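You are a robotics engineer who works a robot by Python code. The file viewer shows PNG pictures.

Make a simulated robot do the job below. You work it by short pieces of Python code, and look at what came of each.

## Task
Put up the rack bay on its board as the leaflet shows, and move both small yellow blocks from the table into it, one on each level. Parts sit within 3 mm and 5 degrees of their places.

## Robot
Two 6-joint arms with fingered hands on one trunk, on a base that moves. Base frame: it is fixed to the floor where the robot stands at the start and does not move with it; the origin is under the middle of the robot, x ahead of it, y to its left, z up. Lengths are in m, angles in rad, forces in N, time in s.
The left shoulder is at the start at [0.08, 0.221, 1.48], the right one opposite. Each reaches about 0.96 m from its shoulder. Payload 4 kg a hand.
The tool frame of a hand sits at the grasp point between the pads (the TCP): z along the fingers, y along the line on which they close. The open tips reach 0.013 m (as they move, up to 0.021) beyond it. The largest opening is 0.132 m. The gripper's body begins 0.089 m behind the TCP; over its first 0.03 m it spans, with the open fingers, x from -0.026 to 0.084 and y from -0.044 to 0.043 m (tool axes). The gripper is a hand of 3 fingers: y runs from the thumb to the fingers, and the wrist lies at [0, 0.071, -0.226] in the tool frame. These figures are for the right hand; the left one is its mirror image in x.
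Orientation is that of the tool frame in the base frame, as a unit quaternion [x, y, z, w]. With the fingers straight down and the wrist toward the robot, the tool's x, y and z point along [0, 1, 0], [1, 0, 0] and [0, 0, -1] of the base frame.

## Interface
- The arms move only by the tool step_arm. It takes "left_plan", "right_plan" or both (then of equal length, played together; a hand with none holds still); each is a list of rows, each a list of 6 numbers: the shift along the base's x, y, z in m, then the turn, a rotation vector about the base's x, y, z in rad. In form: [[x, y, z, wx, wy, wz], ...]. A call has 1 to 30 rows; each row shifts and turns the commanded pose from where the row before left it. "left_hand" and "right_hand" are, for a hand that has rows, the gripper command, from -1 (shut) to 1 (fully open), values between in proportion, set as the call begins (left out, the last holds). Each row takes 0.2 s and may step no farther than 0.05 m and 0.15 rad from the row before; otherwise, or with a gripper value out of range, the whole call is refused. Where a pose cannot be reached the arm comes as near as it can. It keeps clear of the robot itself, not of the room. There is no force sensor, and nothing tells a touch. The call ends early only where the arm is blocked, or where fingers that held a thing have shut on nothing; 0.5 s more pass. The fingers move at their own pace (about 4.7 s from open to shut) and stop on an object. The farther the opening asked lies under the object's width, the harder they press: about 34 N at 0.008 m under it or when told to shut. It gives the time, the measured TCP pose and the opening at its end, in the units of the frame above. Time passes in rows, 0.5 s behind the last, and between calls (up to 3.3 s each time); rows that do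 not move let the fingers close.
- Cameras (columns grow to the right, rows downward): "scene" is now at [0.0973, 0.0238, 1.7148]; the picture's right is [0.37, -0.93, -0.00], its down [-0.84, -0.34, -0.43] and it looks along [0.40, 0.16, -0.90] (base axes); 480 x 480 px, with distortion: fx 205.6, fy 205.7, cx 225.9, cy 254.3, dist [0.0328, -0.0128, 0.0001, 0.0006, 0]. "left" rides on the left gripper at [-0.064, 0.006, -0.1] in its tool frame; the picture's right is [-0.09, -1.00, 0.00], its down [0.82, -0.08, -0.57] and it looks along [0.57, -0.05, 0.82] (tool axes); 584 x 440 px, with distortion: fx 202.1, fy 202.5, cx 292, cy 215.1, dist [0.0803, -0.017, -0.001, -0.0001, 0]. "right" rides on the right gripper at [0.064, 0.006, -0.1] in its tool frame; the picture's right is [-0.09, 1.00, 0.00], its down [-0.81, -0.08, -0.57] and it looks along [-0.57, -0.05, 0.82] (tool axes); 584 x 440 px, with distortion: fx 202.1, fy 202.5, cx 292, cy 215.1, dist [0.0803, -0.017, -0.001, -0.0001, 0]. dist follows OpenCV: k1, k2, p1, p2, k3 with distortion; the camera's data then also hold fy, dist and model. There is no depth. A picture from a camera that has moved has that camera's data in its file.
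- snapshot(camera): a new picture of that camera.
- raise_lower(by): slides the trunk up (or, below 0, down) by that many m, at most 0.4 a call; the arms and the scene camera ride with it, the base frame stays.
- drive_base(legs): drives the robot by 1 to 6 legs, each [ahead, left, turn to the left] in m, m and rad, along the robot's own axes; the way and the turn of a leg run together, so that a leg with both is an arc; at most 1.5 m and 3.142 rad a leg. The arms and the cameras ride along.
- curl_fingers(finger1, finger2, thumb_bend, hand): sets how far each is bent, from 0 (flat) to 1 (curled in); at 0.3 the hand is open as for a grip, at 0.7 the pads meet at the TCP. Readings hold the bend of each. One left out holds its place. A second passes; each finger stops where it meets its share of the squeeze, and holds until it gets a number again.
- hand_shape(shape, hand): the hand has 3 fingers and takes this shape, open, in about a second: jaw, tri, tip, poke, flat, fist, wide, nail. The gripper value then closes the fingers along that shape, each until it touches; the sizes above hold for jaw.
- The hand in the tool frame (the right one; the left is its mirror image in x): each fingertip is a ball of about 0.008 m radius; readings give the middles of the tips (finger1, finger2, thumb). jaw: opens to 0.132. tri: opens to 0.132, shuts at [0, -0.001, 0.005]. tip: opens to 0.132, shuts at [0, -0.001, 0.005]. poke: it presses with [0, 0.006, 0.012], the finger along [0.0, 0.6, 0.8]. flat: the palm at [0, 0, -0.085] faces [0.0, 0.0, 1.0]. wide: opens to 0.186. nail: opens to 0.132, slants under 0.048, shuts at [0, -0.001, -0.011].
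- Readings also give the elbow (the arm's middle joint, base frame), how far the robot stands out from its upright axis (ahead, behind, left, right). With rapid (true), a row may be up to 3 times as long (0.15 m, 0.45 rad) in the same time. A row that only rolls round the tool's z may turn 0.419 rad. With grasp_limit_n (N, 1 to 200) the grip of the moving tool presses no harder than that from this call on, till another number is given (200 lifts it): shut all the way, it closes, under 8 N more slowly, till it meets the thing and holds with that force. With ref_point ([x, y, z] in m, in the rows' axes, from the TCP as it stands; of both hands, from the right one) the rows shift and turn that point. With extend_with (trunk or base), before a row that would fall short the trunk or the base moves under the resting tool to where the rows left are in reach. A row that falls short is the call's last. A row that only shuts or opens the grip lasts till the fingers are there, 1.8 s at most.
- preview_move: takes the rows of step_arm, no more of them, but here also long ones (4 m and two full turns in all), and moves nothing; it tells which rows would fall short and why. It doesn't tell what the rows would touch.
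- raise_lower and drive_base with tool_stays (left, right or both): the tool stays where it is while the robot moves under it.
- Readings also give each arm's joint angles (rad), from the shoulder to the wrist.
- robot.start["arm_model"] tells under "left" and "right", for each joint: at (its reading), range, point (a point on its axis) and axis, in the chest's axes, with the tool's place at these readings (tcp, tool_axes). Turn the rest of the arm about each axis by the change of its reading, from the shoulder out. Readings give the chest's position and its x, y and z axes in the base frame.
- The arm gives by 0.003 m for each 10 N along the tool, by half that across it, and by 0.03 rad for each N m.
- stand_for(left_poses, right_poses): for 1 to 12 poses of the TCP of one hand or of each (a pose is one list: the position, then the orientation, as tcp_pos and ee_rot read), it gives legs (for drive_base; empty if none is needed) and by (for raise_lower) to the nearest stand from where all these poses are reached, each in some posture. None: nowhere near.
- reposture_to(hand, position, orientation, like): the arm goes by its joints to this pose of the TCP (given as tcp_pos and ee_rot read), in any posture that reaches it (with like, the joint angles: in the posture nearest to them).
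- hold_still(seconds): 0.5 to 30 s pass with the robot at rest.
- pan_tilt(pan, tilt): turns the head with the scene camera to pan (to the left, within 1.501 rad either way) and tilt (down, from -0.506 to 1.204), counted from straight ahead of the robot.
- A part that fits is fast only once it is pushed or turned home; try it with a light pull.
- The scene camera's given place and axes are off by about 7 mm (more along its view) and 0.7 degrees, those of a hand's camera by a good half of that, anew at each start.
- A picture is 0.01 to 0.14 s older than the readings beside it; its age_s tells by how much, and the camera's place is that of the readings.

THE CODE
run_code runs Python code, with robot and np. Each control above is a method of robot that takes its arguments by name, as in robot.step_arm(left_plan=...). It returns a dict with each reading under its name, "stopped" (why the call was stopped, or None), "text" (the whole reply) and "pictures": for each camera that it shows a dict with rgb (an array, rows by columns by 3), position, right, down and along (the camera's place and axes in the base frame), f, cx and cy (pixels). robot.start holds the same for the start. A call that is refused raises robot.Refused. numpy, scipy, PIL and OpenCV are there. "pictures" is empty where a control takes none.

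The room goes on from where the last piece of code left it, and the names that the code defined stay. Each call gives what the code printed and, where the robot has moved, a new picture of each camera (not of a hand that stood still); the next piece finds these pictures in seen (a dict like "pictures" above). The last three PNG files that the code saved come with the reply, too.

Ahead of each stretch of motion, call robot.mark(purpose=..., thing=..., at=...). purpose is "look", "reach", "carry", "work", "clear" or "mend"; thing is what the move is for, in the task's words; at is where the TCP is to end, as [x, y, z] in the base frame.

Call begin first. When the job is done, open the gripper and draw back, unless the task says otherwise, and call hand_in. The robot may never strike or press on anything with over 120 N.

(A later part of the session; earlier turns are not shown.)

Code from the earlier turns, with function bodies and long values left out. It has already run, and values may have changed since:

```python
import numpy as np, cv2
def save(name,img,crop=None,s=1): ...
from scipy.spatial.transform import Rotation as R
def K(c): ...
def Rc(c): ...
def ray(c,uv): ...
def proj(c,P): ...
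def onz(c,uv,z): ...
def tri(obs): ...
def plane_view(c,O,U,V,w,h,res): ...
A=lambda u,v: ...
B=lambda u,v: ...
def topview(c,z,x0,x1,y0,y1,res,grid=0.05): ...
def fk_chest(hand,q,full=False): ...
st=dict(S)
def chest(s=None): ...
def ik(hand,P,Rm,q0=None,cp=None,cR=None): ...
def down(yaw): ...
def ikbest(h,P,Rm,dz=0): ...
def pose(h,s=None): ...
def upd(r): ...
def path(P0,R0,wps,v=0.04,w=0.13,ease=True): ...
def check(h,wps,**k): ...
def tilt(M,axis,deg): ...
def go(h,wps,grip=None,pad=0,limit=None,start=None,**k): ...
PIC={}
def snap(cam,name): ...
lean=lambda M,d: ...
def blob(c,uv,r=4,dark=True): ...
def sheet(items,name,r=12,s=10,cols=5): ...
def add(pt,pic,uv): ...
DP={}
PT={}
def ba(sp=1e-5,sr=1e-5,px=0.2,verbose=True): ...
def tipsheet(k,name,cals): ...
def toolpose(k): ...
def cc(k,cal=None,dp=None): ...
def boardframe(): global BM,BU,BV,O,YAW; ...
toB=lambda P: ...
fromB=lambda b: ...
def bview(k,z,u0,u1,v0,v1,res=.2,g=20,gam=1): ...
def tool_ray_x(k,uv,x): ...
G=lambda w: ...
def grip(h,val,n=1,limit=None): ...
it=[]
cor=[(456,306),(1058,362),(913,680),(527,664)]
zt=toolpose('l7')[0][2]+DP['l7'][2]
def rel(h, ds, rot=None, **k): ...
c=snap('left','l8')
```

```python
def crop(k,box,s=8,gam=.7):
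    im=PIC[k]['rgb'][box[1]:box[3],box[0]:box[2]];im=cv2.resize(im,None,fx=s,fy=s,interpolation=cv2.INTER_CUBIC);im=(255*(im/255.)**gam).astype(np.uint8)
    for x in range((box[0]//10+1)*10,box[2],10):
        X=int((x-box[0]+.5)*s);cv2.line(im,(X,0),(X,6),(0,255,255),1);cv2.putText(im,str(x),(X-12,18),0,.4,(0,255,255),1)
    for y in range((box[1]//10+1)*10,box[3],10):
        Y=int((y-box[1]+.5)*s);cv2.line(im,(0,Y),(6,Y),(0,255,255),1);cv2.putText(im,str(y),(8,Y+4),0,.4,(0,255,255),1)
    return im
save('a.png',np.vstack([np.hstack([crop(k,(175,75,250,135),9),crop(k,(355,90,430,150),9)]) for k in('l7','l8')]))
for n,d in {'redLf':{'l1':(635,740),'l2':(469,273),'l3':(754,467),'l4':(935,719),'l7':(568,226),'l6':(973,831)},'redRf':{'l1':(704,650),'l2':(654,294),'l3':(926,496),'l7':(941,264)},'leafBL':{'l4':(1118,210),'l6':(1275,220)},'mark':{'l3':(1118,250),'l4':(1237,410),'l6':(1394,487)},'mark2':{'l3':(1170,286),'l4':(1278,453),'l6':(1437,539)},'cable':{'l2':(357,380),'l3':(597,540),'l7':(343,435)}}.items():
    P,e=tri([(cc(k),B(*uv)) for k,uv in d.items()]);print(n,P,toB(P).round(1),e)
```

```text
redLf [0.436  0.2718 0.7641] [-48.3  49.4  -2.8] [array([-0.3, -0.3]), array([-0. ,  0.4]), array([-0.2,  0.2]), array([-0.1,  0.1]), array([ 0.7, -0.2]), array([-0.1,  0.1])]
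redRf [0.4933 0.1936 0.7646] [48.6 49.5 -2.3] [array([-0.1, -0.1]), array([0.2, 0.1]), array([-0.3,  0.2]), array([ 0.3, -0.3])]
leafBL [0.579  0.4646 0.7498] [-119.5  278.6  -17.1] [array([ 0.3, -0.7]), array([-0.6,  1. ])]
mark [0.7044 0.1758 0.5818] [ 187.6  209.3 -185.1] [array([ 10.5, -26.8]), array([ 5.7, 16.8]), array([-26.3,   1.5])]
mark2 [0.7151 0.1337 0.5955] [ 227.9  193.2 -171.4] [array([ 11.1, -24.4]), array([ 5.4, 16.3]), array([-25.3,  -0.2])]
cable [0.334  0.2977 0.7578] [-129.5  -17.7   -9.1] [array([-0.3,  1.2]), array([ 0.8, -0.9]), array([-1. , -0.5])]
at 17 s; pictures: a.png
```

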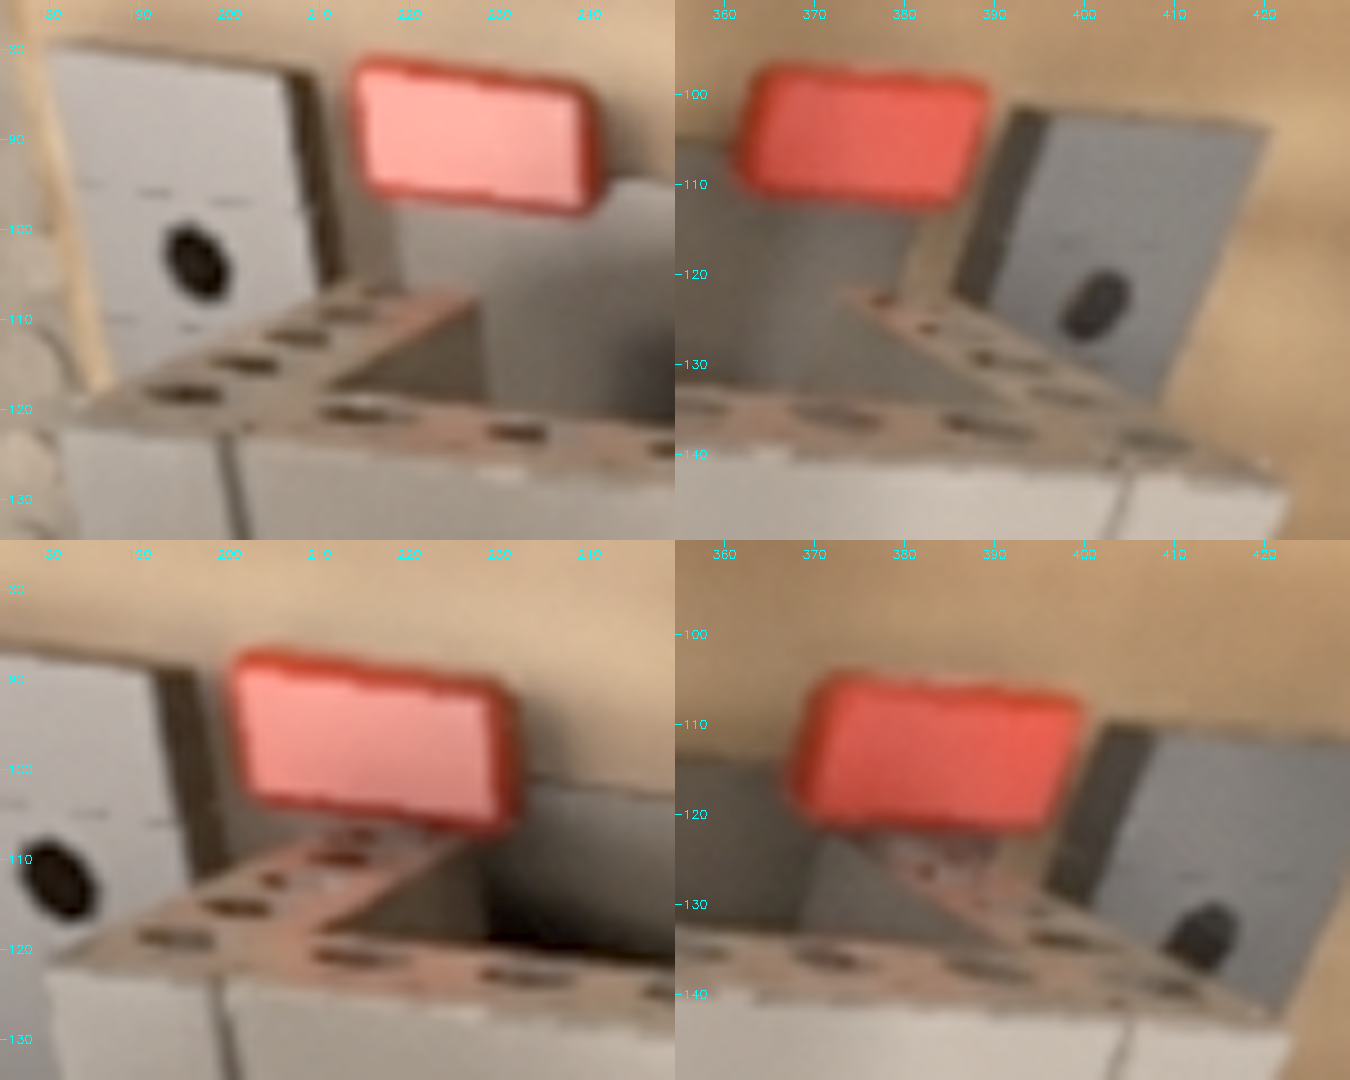

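```python
add('hLf','l8',blob(PIC['l8'],(181,112.3),9));add('hRf','l8',(413,133.9))
ba(.0005,.001,verbose=False);boardframe()
c=cc('l7');zt=toolpose('l7')[0][2]+DP['l7'][2]
for dz in(.009,):
    for a,b in[((181.3,122.3),(422.4,143.6)),((199.2,123.2),(405.2,142.4))]:
        A_,B_=toB(onz(c,a,zt+dz)),toB(onz(c,b,zt+dz));print(dz,A_,B_,np.linalg.norm(A_-B_))
for dz in(-.03,-.034,-.038,-.042):
    for a,b in[((212,106.2),(385.3,122.4)),((227.6,107.3),(372.5,121.4))]:
        A_,B_=toB(onz(c,a,zt+dz)),toB(onz(c,b,zt+dz));print(dz,A_,B_,np.linalg.norm(A_-B_))
c=cc('l8');zt=toolpose('l8')[0][2]+DP['l8'][2];print(toB(toolpose('l8')[0]+DP['l8'][:3]))
print([toB(onz(c,p,zt+.009)) for p in[(179.8,122.8),(423,143.9),B(524,666),B(912,684)]])
print([toB(onz(c,p,O[2]-.0025)) for p in[(204,104.8),(230,106.8),(370,121.6),(394,122.8)]])
save('a.png',np.vstack([bview('l2',-2.5,-80,80,-65,-25,.12,10),bview('l1',-2.5,-80,80,-65,-25,.12,10),bview('l3',-2.5,-80,80,-65,-25,.12,10),bview('l7',-2.5,-80,80,25,65,.12,10)]))
# table height by plane sweep on the studs
def sweep(k1,k2,cen,half,zs):
    out=[]
    for z in zs:
        a,b=[cv2.cvtColor(plane_view(cc(k),[cen[0]-half,cen[1]-half,z],[1,0,0],[0,1,0],2*half,2*half,.0005),cv2.COLOR_RGB2GRAY).astype(np.float32) for k in(k1,k2)]
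        a-=cv2.GaussianBlur(a,(0,0),8);b-=cv2.GaussianBlur(b,(0,0),8);out.append(np.corrcoef(a.ravel(),b.ravel())[0,1])
    i=np.argmax(out);return zs[i].round(4),round(out[i],2)
zs=np.arange(.735,.76,.0005)
for a,b,cen in[('l3','l7',(.40,.39)),('l2','l3',(.40,.40)),('l3','l4',(.41,.38)),('l2','l7',(.39,.37)),('l4','l6',(.52,.42)),('l3','l4',(.52,.40)),('l0','l1',(.68,-.06)),('l1','l2',(.66,-.06))]:print(a,b,sweep(a,b,cen,.025,zs))
```

```text
left cal mm/mrad [-1.8 -0.3 -1.   7.  -2.4  5.3] sd [1.  1.7 2.2 1.6 1.6 1.5]
l0 [-0.1 -0.1 -0.2 -0.4 -0.3 -1. ]
l1 [0.1 0.2 0.1 0.4 0.5 0.7]
l2 [ 0.1  0.1  0.3  0.2 -0.4  0.1]
l3 [ 0.5 -0.2  0.1 -0.3 -0.6  0.2]
l4 [-0.  -0.1  0.2 -0.4  0.1  0. ]
l6 [-0.3  0.   0.1 -0.1  0.2 -0.3]
l7 [ 0.3  0.2 -0.1  0.2 -0.1  0.6]
l8 [-0.6 -0.1 -0.5 -0.1  0.2 -0.6]
cost 8.393390054351125
spacing 0.13606512693949532 0.07997478720649379
O [0.4248 0.2036 0.7671] yaw -53.77202502538101
0.009 [-51.8587  41.8023  59.9223] [50.1247 42.1757 59.9223] 101.98401783980736
0.009 [-44.786   42.2749  59.9223] [42.7207 42.2052 59.9223] 87.50681253580241
-0.03 [-51.5843  42.944   20.9223] [48.2611 43.3652 20.9223] 99.84629278218742
-0.03 [-43.0195  43.3459  20.9223] [40.7263 43.3974 20.9223] 83.7457570706692
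-0.034 [-52.9083  42.3219  16.9223] [49.9872 42.7559 16.9223] 102.89640958455382
-0.034 [-44.0819  42.7361  16.9223] [42.2222 42.7891 16.9223] 86.3040327326947
-0.038 [-54.2323  41.6998  12.9223] [51.7133 42.1466 12.9223] 105.94652638692021
-0.038 [-45.1442  42.1262  12.9223] [43.7181 42.1809 12.9223] 88.86230839472013
-0.042 [-55.5563  41.0777   8.9223] [53.4394 41.5374  8.9223] 108.99664318928656
-0.042 [-46.2066  41.5164   8.9223] [45.214  41.5726  8.9223] 91.42058405674564
[ 0.8649  0.5788 30.1394]
[array([-51.4382,  43.4229,  39.1394]), array([51.661 , 43.8378, 39.1394]), array([-52.1239, -43.3108,  39.1394]), array([ 51.4952, -41.6422,  39.1394])]
[array([-55.6828,  44.7275,  -2.5   ]), array([-41.1952,  45.3219,  -2.5   ]), array([41.5106, 44.6945, -2.5   ]), array([55.823 , 44.9638, -2.5   ])]
l3 l7 (np.float64(0.744), np.float64(0.18))
l2 l3 (np.float64(0.7465), np.float64(0.78))
l3 l4 (np.float64(0.744), np.float64(0.51))
l2 l7 (np.float64(0.746), np.float64(0.49))
l4 l6 (np.float64(0.747), np.float64(0.36))
l3 l4 (np.float64(0.7395), np.float64(0.17))
l0 l1 (np.float64(0.747), np.float64(0.4))
l1 l2 (np.float64(0.746), np.float64(0.53))
at 17 s; pictures: a.png
```

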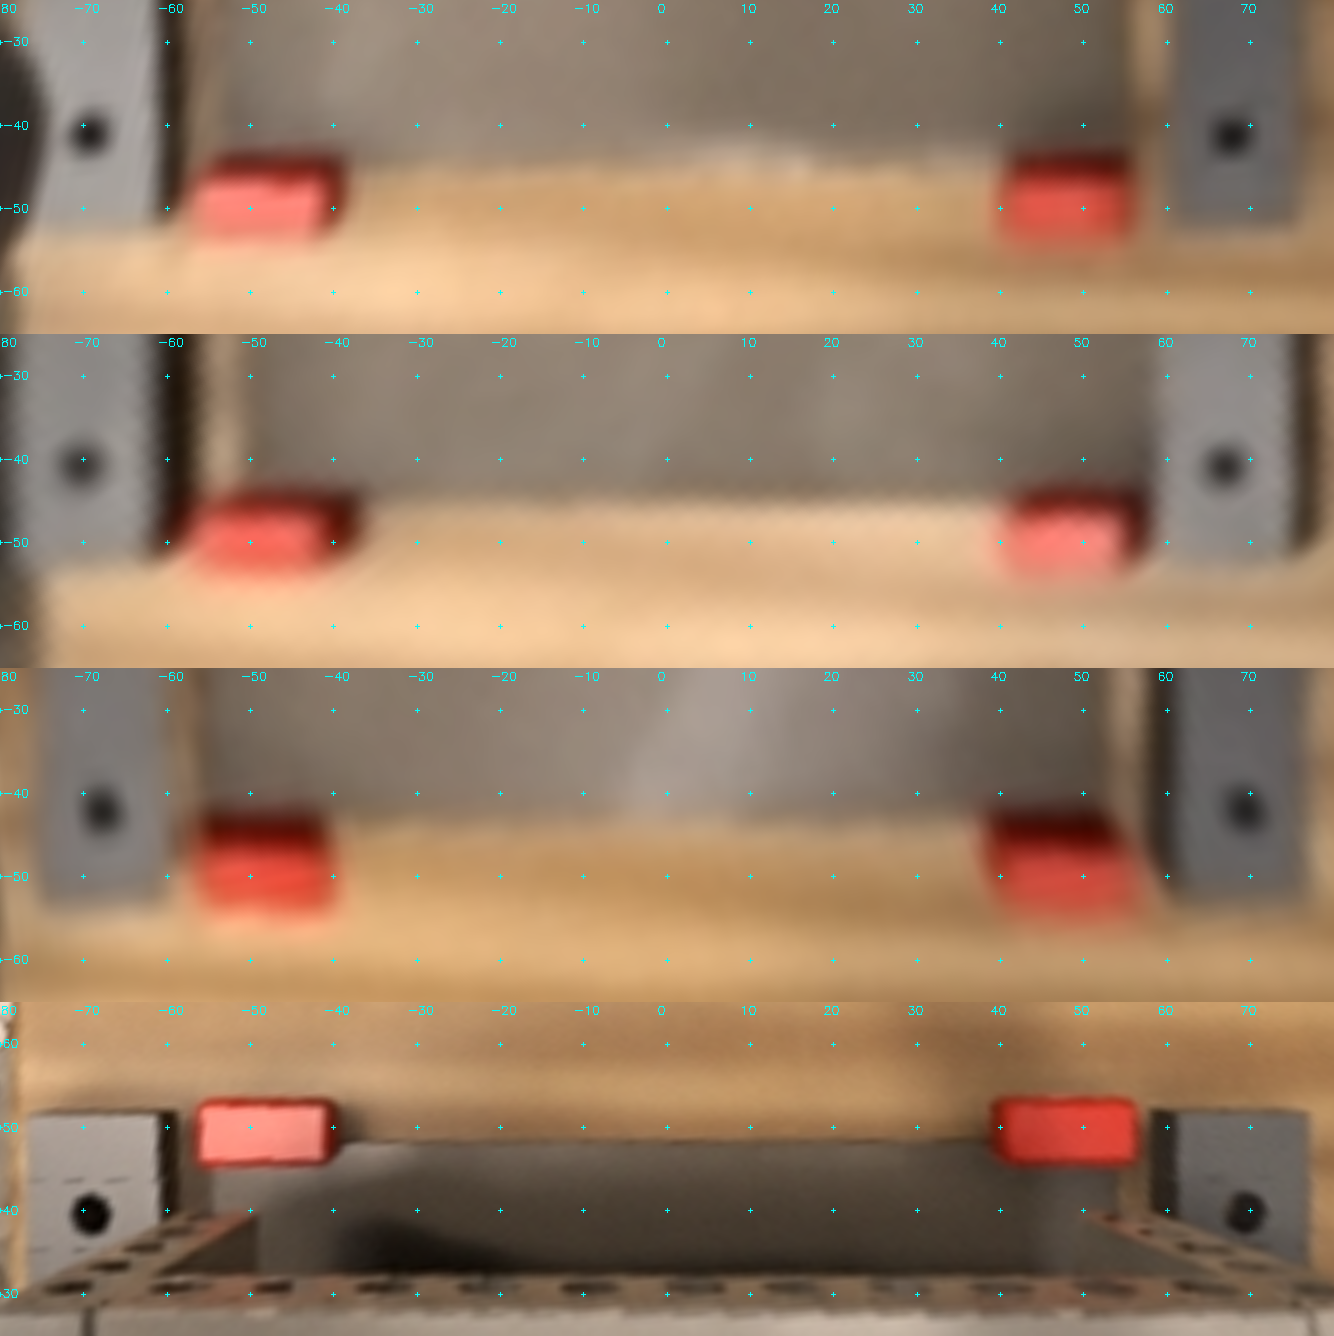

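```python
def rows_(h,rows,gripv=None,limit=None):
    a={h+'_plan':[list(BM@np.array(r[:3],float)/1e3)+(list(BM@np.radians(r[3:])) if len(r)>3 else [0,0,0]) for r in rows]}
    if gripv is not None:a[h+'_hand']=gripv
    if limit:a['grasp_limit_n']=limit
    r=upd(robot.step_arm(**a));p,m=pose(h);print(r['stopped'],'B',toB(p).round(1),'z-axis',(BM.T@m[:,2]).round(3),'w',st[h+'_gripper_width'],st[h+'_fingertips'],st['time_s']);return r
robot.mark(purpose='clear',thing='small yellow block (lower level)',at=fromB([0,0,65]).tolist())
rows_('left',[(0,0,3),(0,0,.5),(0,0,.5),(0,0,2),(0,0,12),(0,0,22)],G(.116))
snap('left','l9');save('a.png',PIC['l9']['rgb'],None,2.5)
robot.mark(purpose='reach',thing='first frame of the rack bay',at=fromB([130.3,0,70]).tolist())
Y=down(YAW+180)
go('left',[(fromB([20,0,100]),Y),(fromB([70,0,115]),Y),(fromB([130.3,0,108]),Y)],grip=G(.030),v=.013)
snap('left','l10');save('b.png',PIC['l10']['rgb'],None,2.5);print(st['left_fingertips'])
```

```text
None B [ 1.1  0.7 67.5] z-axis [ 0.  0. -1.] w 0.1169 [[-0.0118, 0.0657, 0.0054], [0.0124, 0.0662, 0.0046], [-0.0001, -0.0674, 0.0039]] 19.1
left at [0.5002 0.097  0.8739] err mm [-1.6 -1.5 -1.2] rot deg [ 0.11  0.04 -0.12] w 0.0289 t 22.6
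[[-0.011, 0.0226, 0.005], [0.0115, 0.0231, 0.0069], [0.0001, -0.0242, 0.0042]]
at 23 s; pictures: scene, left, a.png, b.png
```

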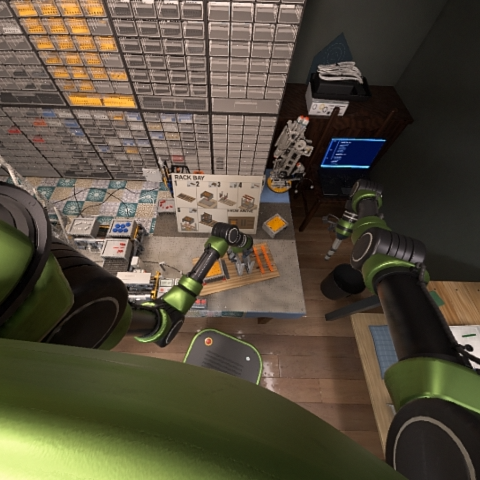

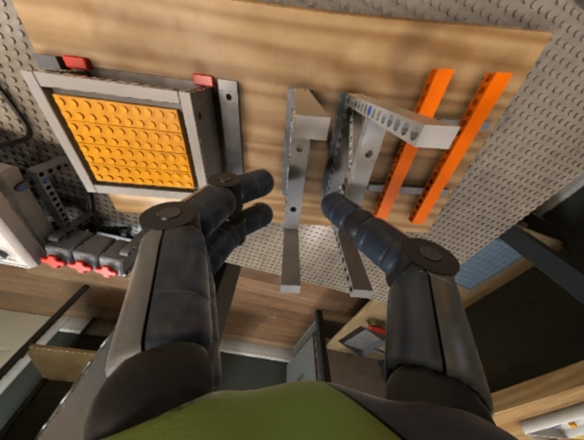

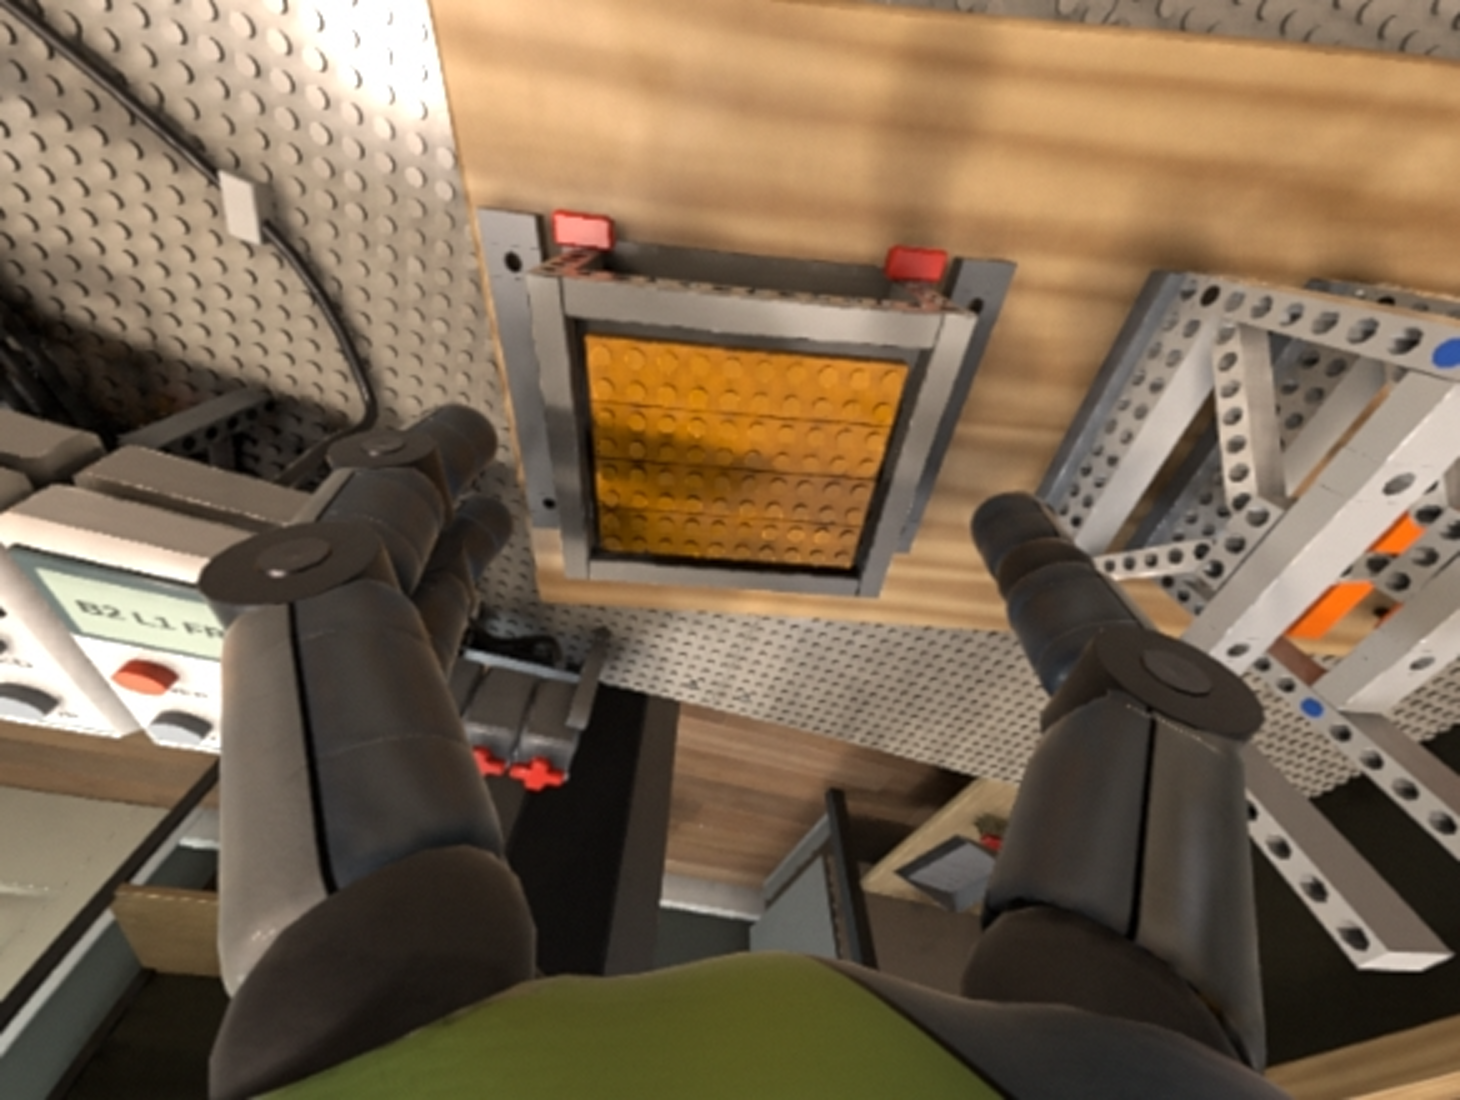

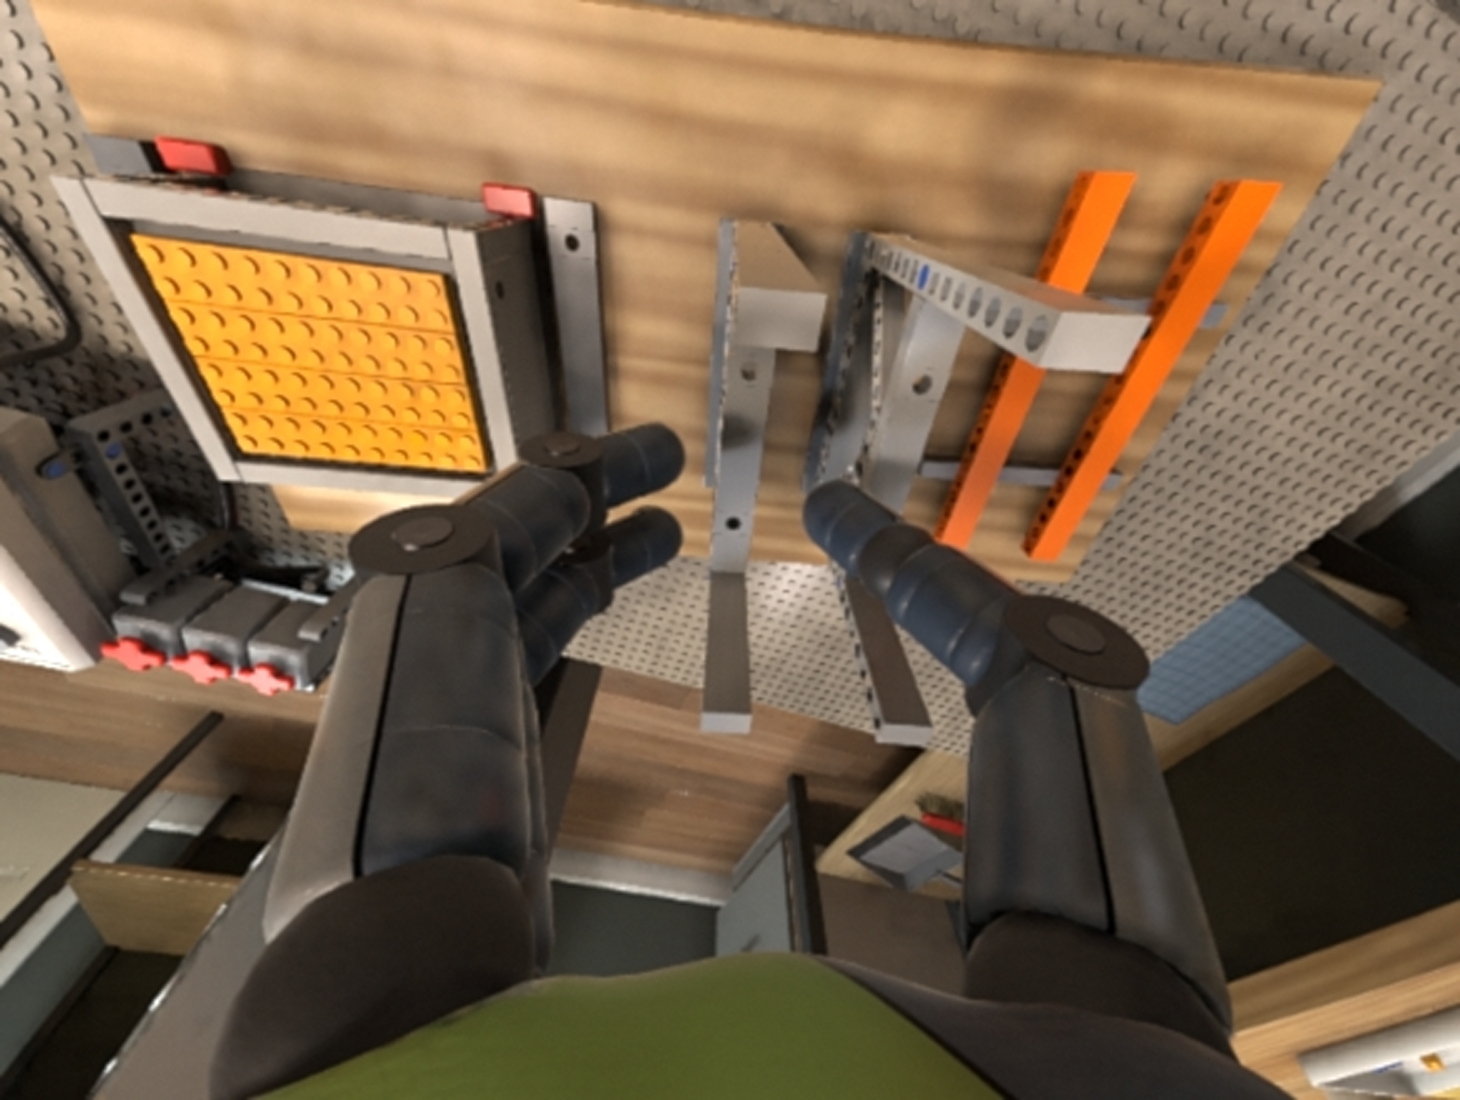

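```python
it=[]
for p,k,uv,r in [('hLf','l9',(512,261),7),('hLn','l9',(548,502),4),('f1f','l9',(1398,484),9),('f1n','l9',(1238,650),6),('f2n','l9',(1421,663),7),('hRf','l10',(571,242),6),('f1f','l10',(749,371),6),('f1n','l10',(733,523),5),('f2f','l10',(922,383),6)]:
    q=blob(PIC[k],B(*uv),r) if p[0]=='h' or (p,k)==('f1n','l10') else B(*uv);it.append((p+k,PIC[k],q));add(p,k,q)
sheet(it,'a.png',r=10,cols=5)
ba(.0005,.001,verbose=True);boardframe()
for p in PT:print(p,toB(PT[p]).round(1))
def sview(k,u,v0,v1,z0,z1,res=.2,g=10,gam=.8):
    im=plane_view(cc(k),fromB([u,v0,z1]),BV,[0,0,-1],(v1-v0)/1e3,(z1-z0)/1e3,res/1e3);im=(255*(im/255.)**gam).astype(np.uint8)
    for v in np.arange(np.ceil(v0/g)*g,v1,g):
        x=int(round((v-v0)/res));cv2.putText(im,'%d'%v,(x-10,12),0,.4,(0,255,255),1)
        for z in np.arange(np.ceil(z0/g)*g,z1,g):cv2.drawMarker(im,(x,int(round((z1-z)/res))),(0,255,255),0,5,1)
    for z in np.arange(np.ceil(z0/g)*g,z1,g):cv2.putText(im,'%d'%z,(2,int((z1-z)/res)+4),0,.4,(0,255,255),1)
    return im
save('b.png',np.hstack([sview(k,123.3,-65,65,-20,135) for k in('l9','l7')]))
print([toB(onz(cc('l9'),B(*p),O[2]+.038)).round(1) for p in[(527,273),(974,316),(878,596),(567,578)]])
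print([toB(onz(cc('l10'),B(*p),O[2]+.038)).round(1) for p in[(52,178),(474,229),(220,479)]])
print(toB(toolpose('l10')[0]+DP['l10'][:3]))
```

```text
left cal mm/mrad [-2.  -0.5 -0.9  6.8 -2.1  5.6] sd [0.9 1.7 2.1 1.5 1.4 1.3]
hLf [0.4168 0.2821 0.767 ] [0.7 0.7 2.7] {'l0': (-0.1, -0.0), 'l1': (0.0, 0.1), 'l2': (-0.1, 0.0), 'l3': (0.1, -0.0), 'l4': (0.0, -0.0), 'l7': (0.0, 0.1), 'l6': (-0.0, 0.0), 'l8': (0.1, -0.1), 'l9': (-0.1, 0.1)}
hLn [0.3524 0.2349 0.7669] [0.7 0.7 2.7] {'l1': (0.1, 0.0), 'l2': (-0.0, -0.0), 'l3': (-0.0, -0.0), 'l4': (0.0, 0.1), 'l9': (0.0, -0.1)}
hRf [0.4973 0.1724 0.767 ] [0.7 0.7 2.8] {'l1': (0.0, 0.0), 'l2': (0.1, 0.0), 'l3': (0.1, 0.0), 'l7': (0.0, -0.1), 'l8': (-0.1, 0.1), 'l10': (-0.0, -0.1)}
hRn [0.4326 0.125  0.7666] [0.7 0.7 2.8] {'l1': (0.0, 0.1), 'l2': (0.0, -0.1), 'l3': (-0.0, 0.0)}
f1f [0.5208 0.1128 0.8389] [0.7 0.7 2.7] {'l0': (0.1, -0.1), 'l1': (0.0, -0.1), 'l2': (-0.1, 0.1), 'l9': (0.0, 0.0), 'l10': (-0.0, -0.2)}
f1n [0.4822 0.0844 0.8388] [0.7 0.7 2.7] {'l1': (-0.0, 0.1), 'l2': (-0.1, -0.0), 'l9': (-0.0, 0.0), 'l10': (0.1, -0.0)}
f2f [0.5482 0.0757 0.839 ] [0.7 0.6 2.8] {'l0': (-0.1, 0.1), 'l1': (-0.1, -0.2), 'l2': (0.0, -0.0), 'l10': (-0.0, 0.3)}
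f2n [0.5093 0.0472 0.8386] [0.7 0.7 2.7] {'l1': (-0.0, 0.1), 'l2': (0.1, 0.0), 'l9': (-0.0, -0.0)}
bR1 [0.7695 0.0402 0.7817] [1.2 0.8 3.2] {'l0': (0.0, 0.0), 'l1': (-0.0, -0.0)}
bR2 [ 0.7402 -0.0076  0.7832] [1.  0.8 2.9] {'l0': (0.1, -0.0), 'l1': (-0.0, -0.0), 'l2': (0.0, -0.0)}
l0 [-0.  -0.2 -0.3 -0.4 -0.3 -0.8]
l1 [0.  0.2 0.1 0.3 0.5 0.8]
l10 [ 0.2  0.3 -0.1  0.3 -0.4 -0.5]
l2 [ 0.1  0.1  0.3  0.1 -0.3  0.2]
l3 [ 0.5 -0.2  0.1 -0.3 -0.5  0.2]
l4 [ 0.  -0.1  0.2 -0.4  0.1  0.1]
l6 [-0.2  0.   0.1 -0.1  0.1 -0.2]
l7 [ 0.3  0.  -0.1  0.1 -0.1  0.5]
l8 [-0.6 -0.3 -0.5 -0.2  0.2 -0.8]
l9 [-0.4  0.1  0.1  0.2  0.3  0.2]
cost 13.112488622616564
spacing 0.1361068837799555 0.08000478344923888
O [0.4248 0.2036 0.7669] yaw -53.78800950155616
hLf [-68.1  39.9   0.2]
hLn [-68.  -39.9  -0. ]
hRf [68.1 40.1  0.1]
hRn [ 68.  -40.1  -0.2]
f1f [130.   23.9  72. ]
f1n [130.1 -24.1  71.9]
f2f [176.1  24.   72.2]
f2n [176.1 -24.2  71.7]
bR1 [335.5 181.7  14.8]
bR2 [356.8 129.7  16.3]
[array([-51.7,  43.9,  38. ]), array([51.5, 43.9, 38. ]), array([ 51.6, -43.2,  38. ]), array([-51.9, -44.4,  38. ])]
[array([-52.3,  43.5,  38. ]), array([51.5, 44.6, 38. ]), array([-52.7, -43.8,  38. ])]
[129.8908  -1.3664 106.9946]
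at 23 s; pictures: a.png, b.png
```

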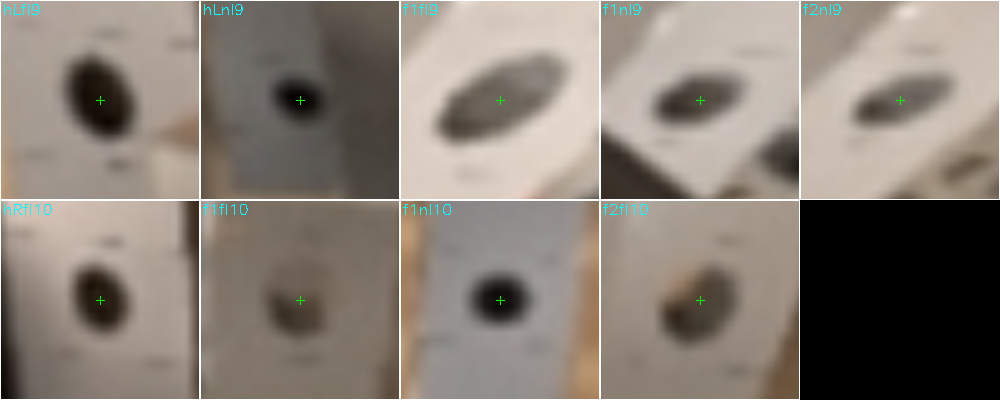

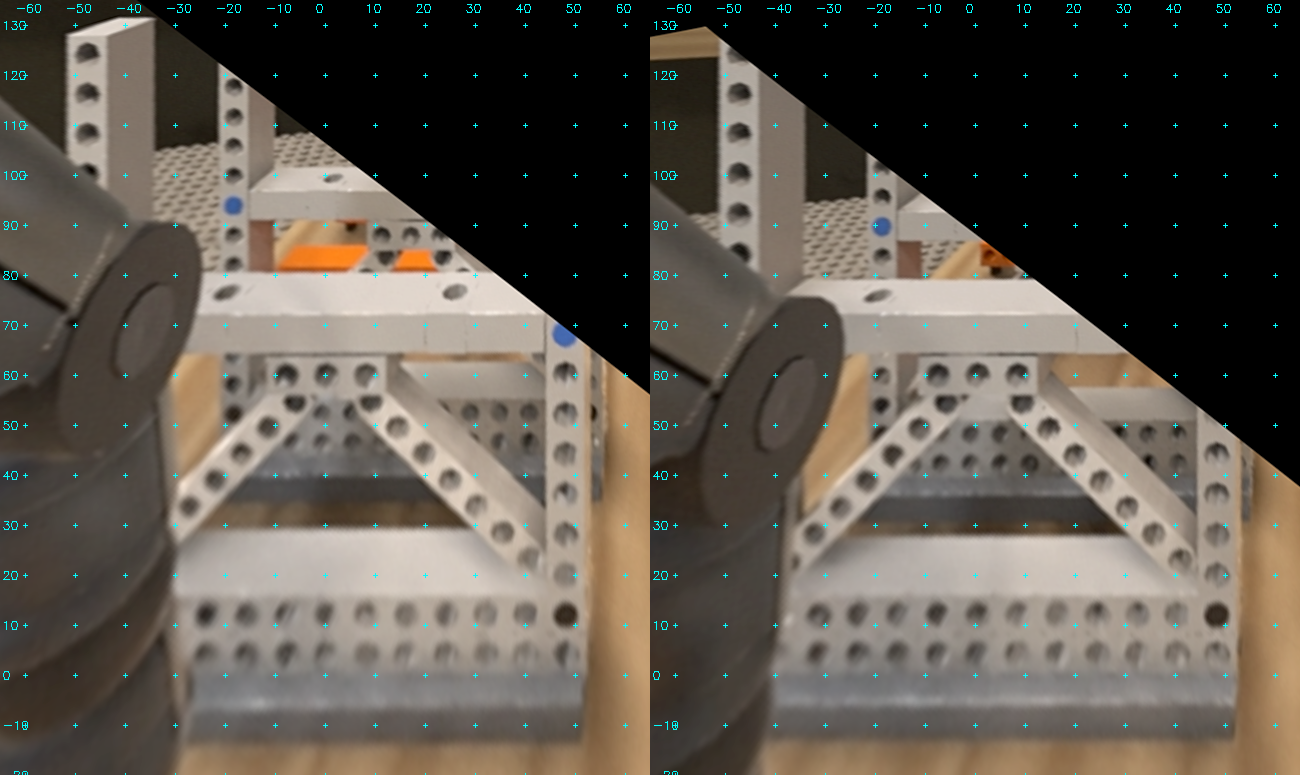

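```python
def tipview(k,box,s=9,cal=None,gam=.6):
    c=cc(k,cal,np.zeros(6));h=c['cam'];p,m=toolpose(k);img=crop(k,box,s,gam)
    for t in c['st'][h+'_fingertips']:
        P=p+m@np.array(t);d=P-c['position'];d/=np.linalg.norm(d);a=np.cross(d,[0,0,1]);a/=np.linalg.norm(a);b=np.cross(d,a)
        ring=proj(c,[P+.008*(a*np.cos(u)+b*np.sin(u)) for u in np.linspace(0,6.28,40)])
        cv2.polylines(img,[((ring-box[:2]+.5)*s-.5).astype(np.int32)],True,(0,255,0),1)
    return img
save('a.png',tipview('l10',(225,155,370,245),10))
```

```text
at 23 s; pictures: a.png
```

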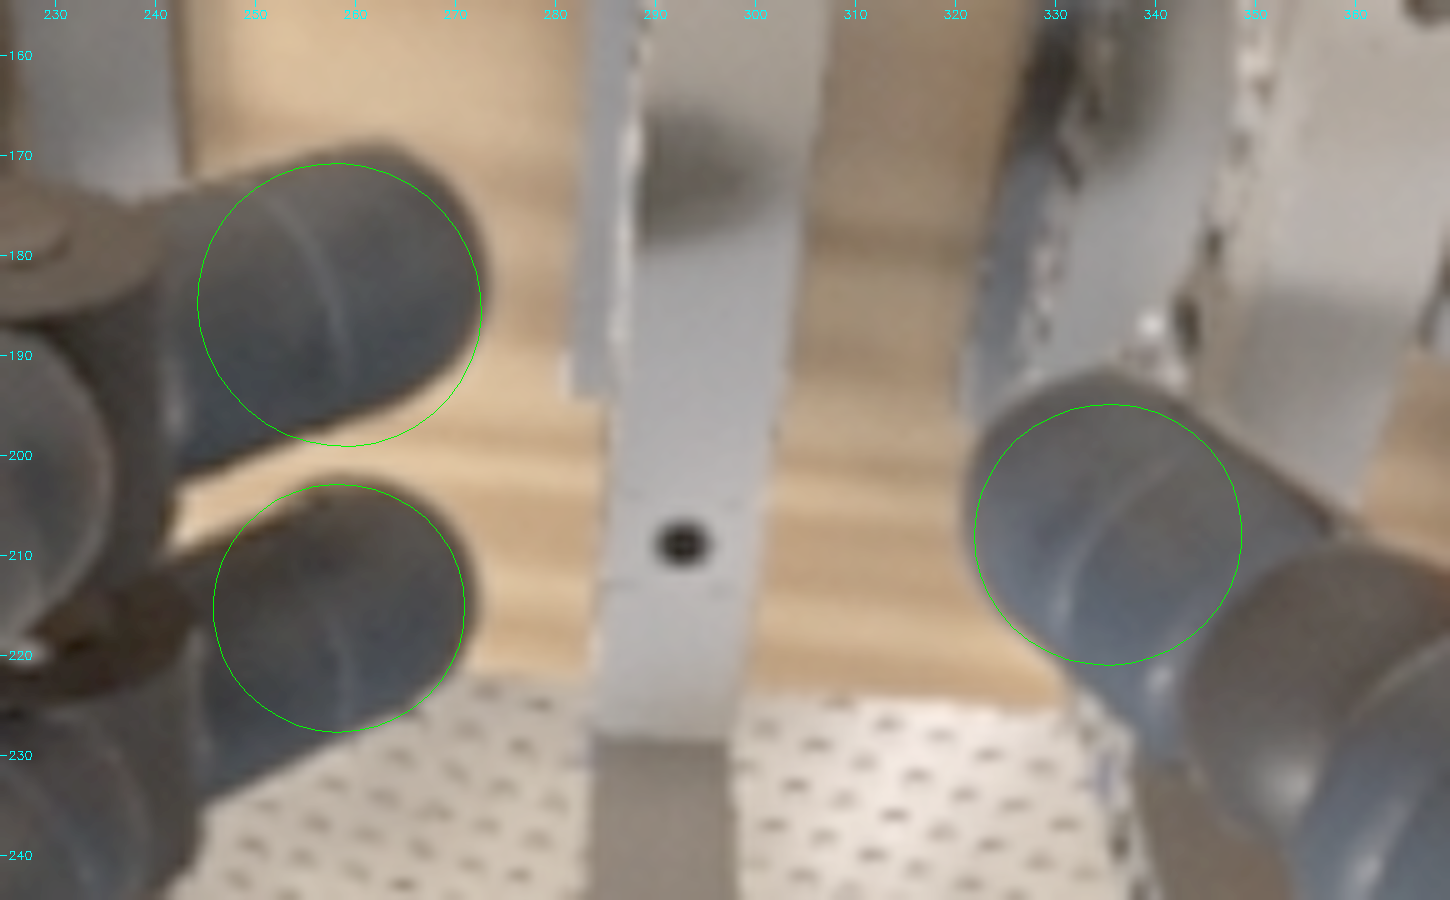

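```python
rows_('left',[(-.1,.6,-6),(-.1,.6,-10),(0,0,-8),(0,0,-6),(0,0,-3.7)],G(.023))
snap('left','l11');save('a.png',PIC['l11']['rgb'],None,2.5);print(toB(toolpose('l11')[0]))
```

```text
None B [129.4   0.5  73.7] z-axis [-0.003 -0.001 -1.   ] w 0.0242 [[-0.0128, 0.0189, 0.0054], [0.0118, 0.0203, 0.0055], [0.0002, -0.0206, 0.004]] 24.0
[128.5772   0.4241  73.2083]
at 24 s; pictures: scene, left, a.png
```

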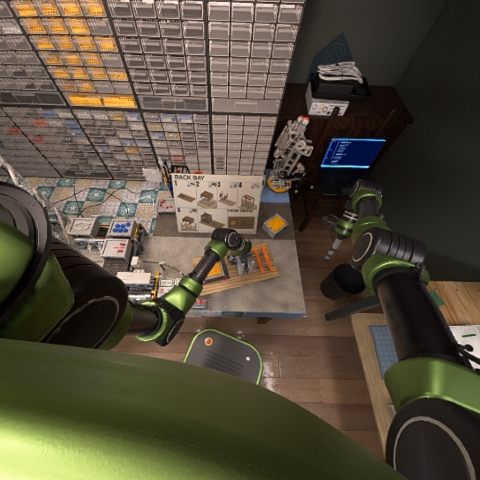

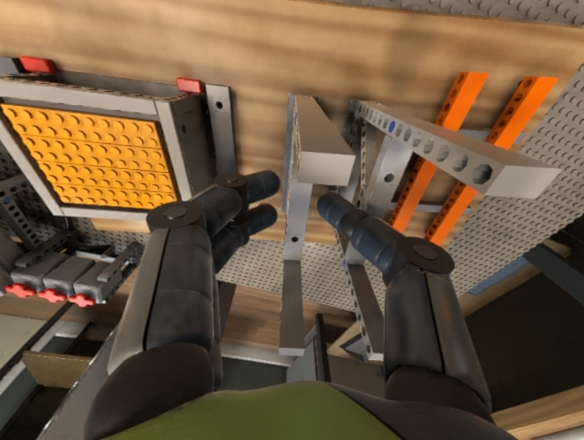

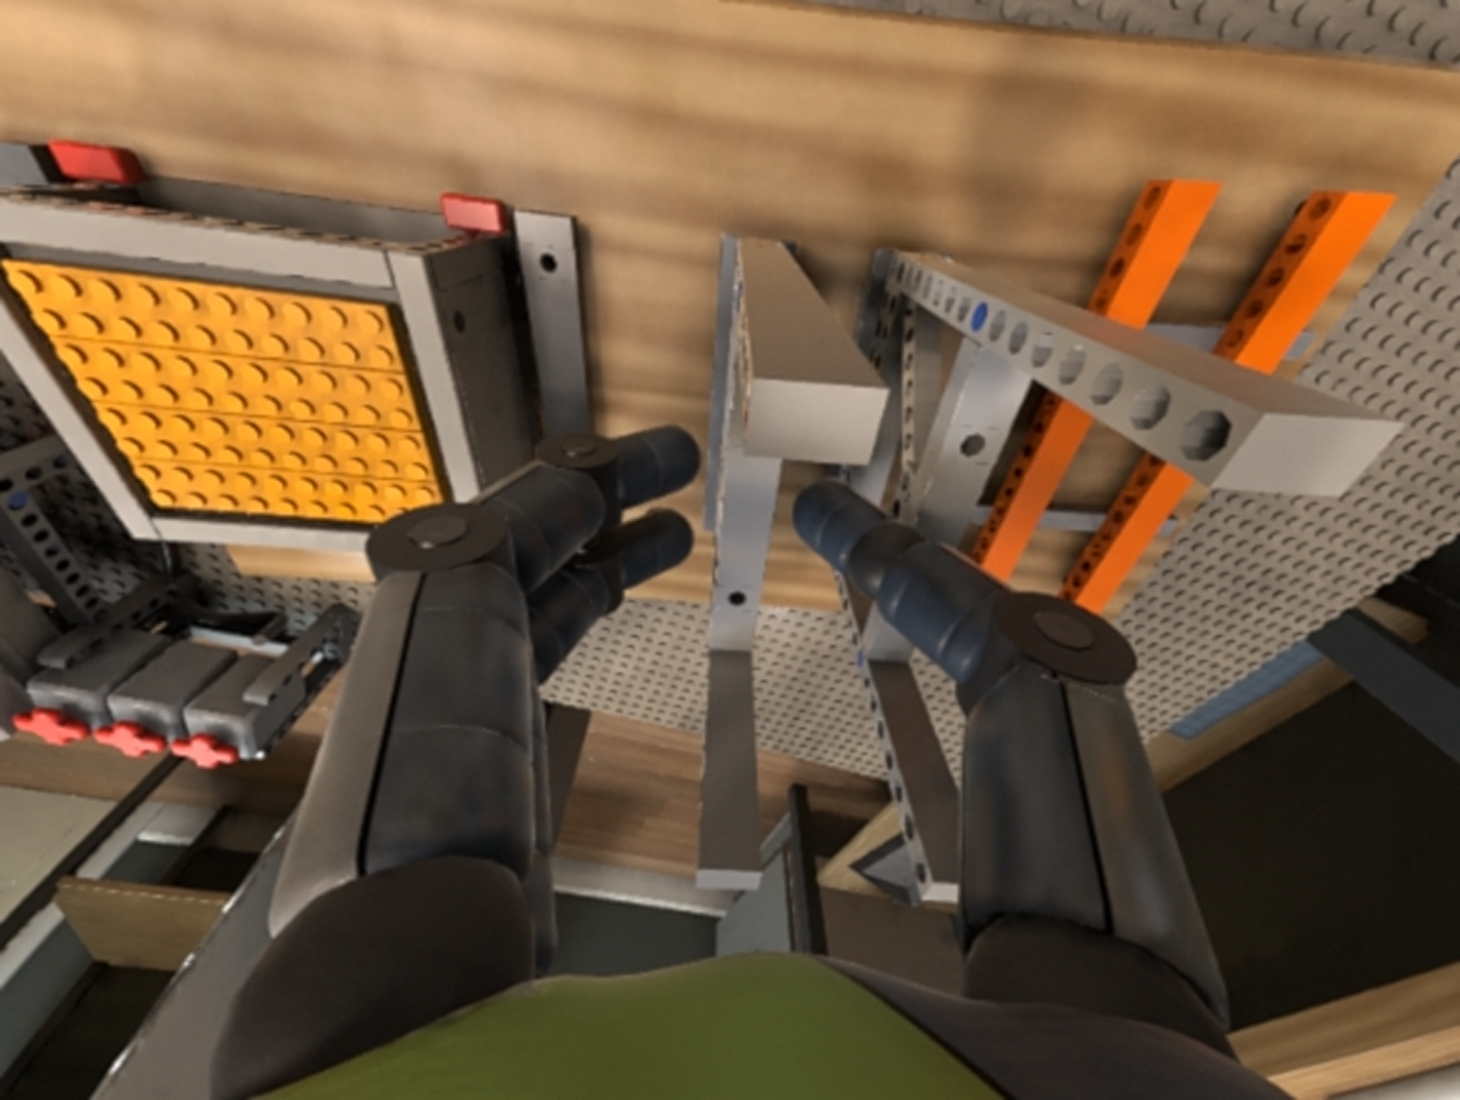

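```python
grip('left',-1,1,200)
snap('left','l12');save('a.png',np.hstack([crop('l11',(240,80,370,370),4),crop('l12',(240,80,370,370),4)]));print(toB(toolpose('l12')[0]))
```

```text
None [0.5012 0.0999 0.8404] w 0.0098 [[-0.0111, 0.0117, 0.0049], [0.0124, 0.0114, 0.0045], [-0.0001, -0.0106, 0.0019]] [0.68, 0.68, 0.68] 25.6
[128.0024   0.2937  72.9931]
at 26 s; pictures: scene, left, a.png
```

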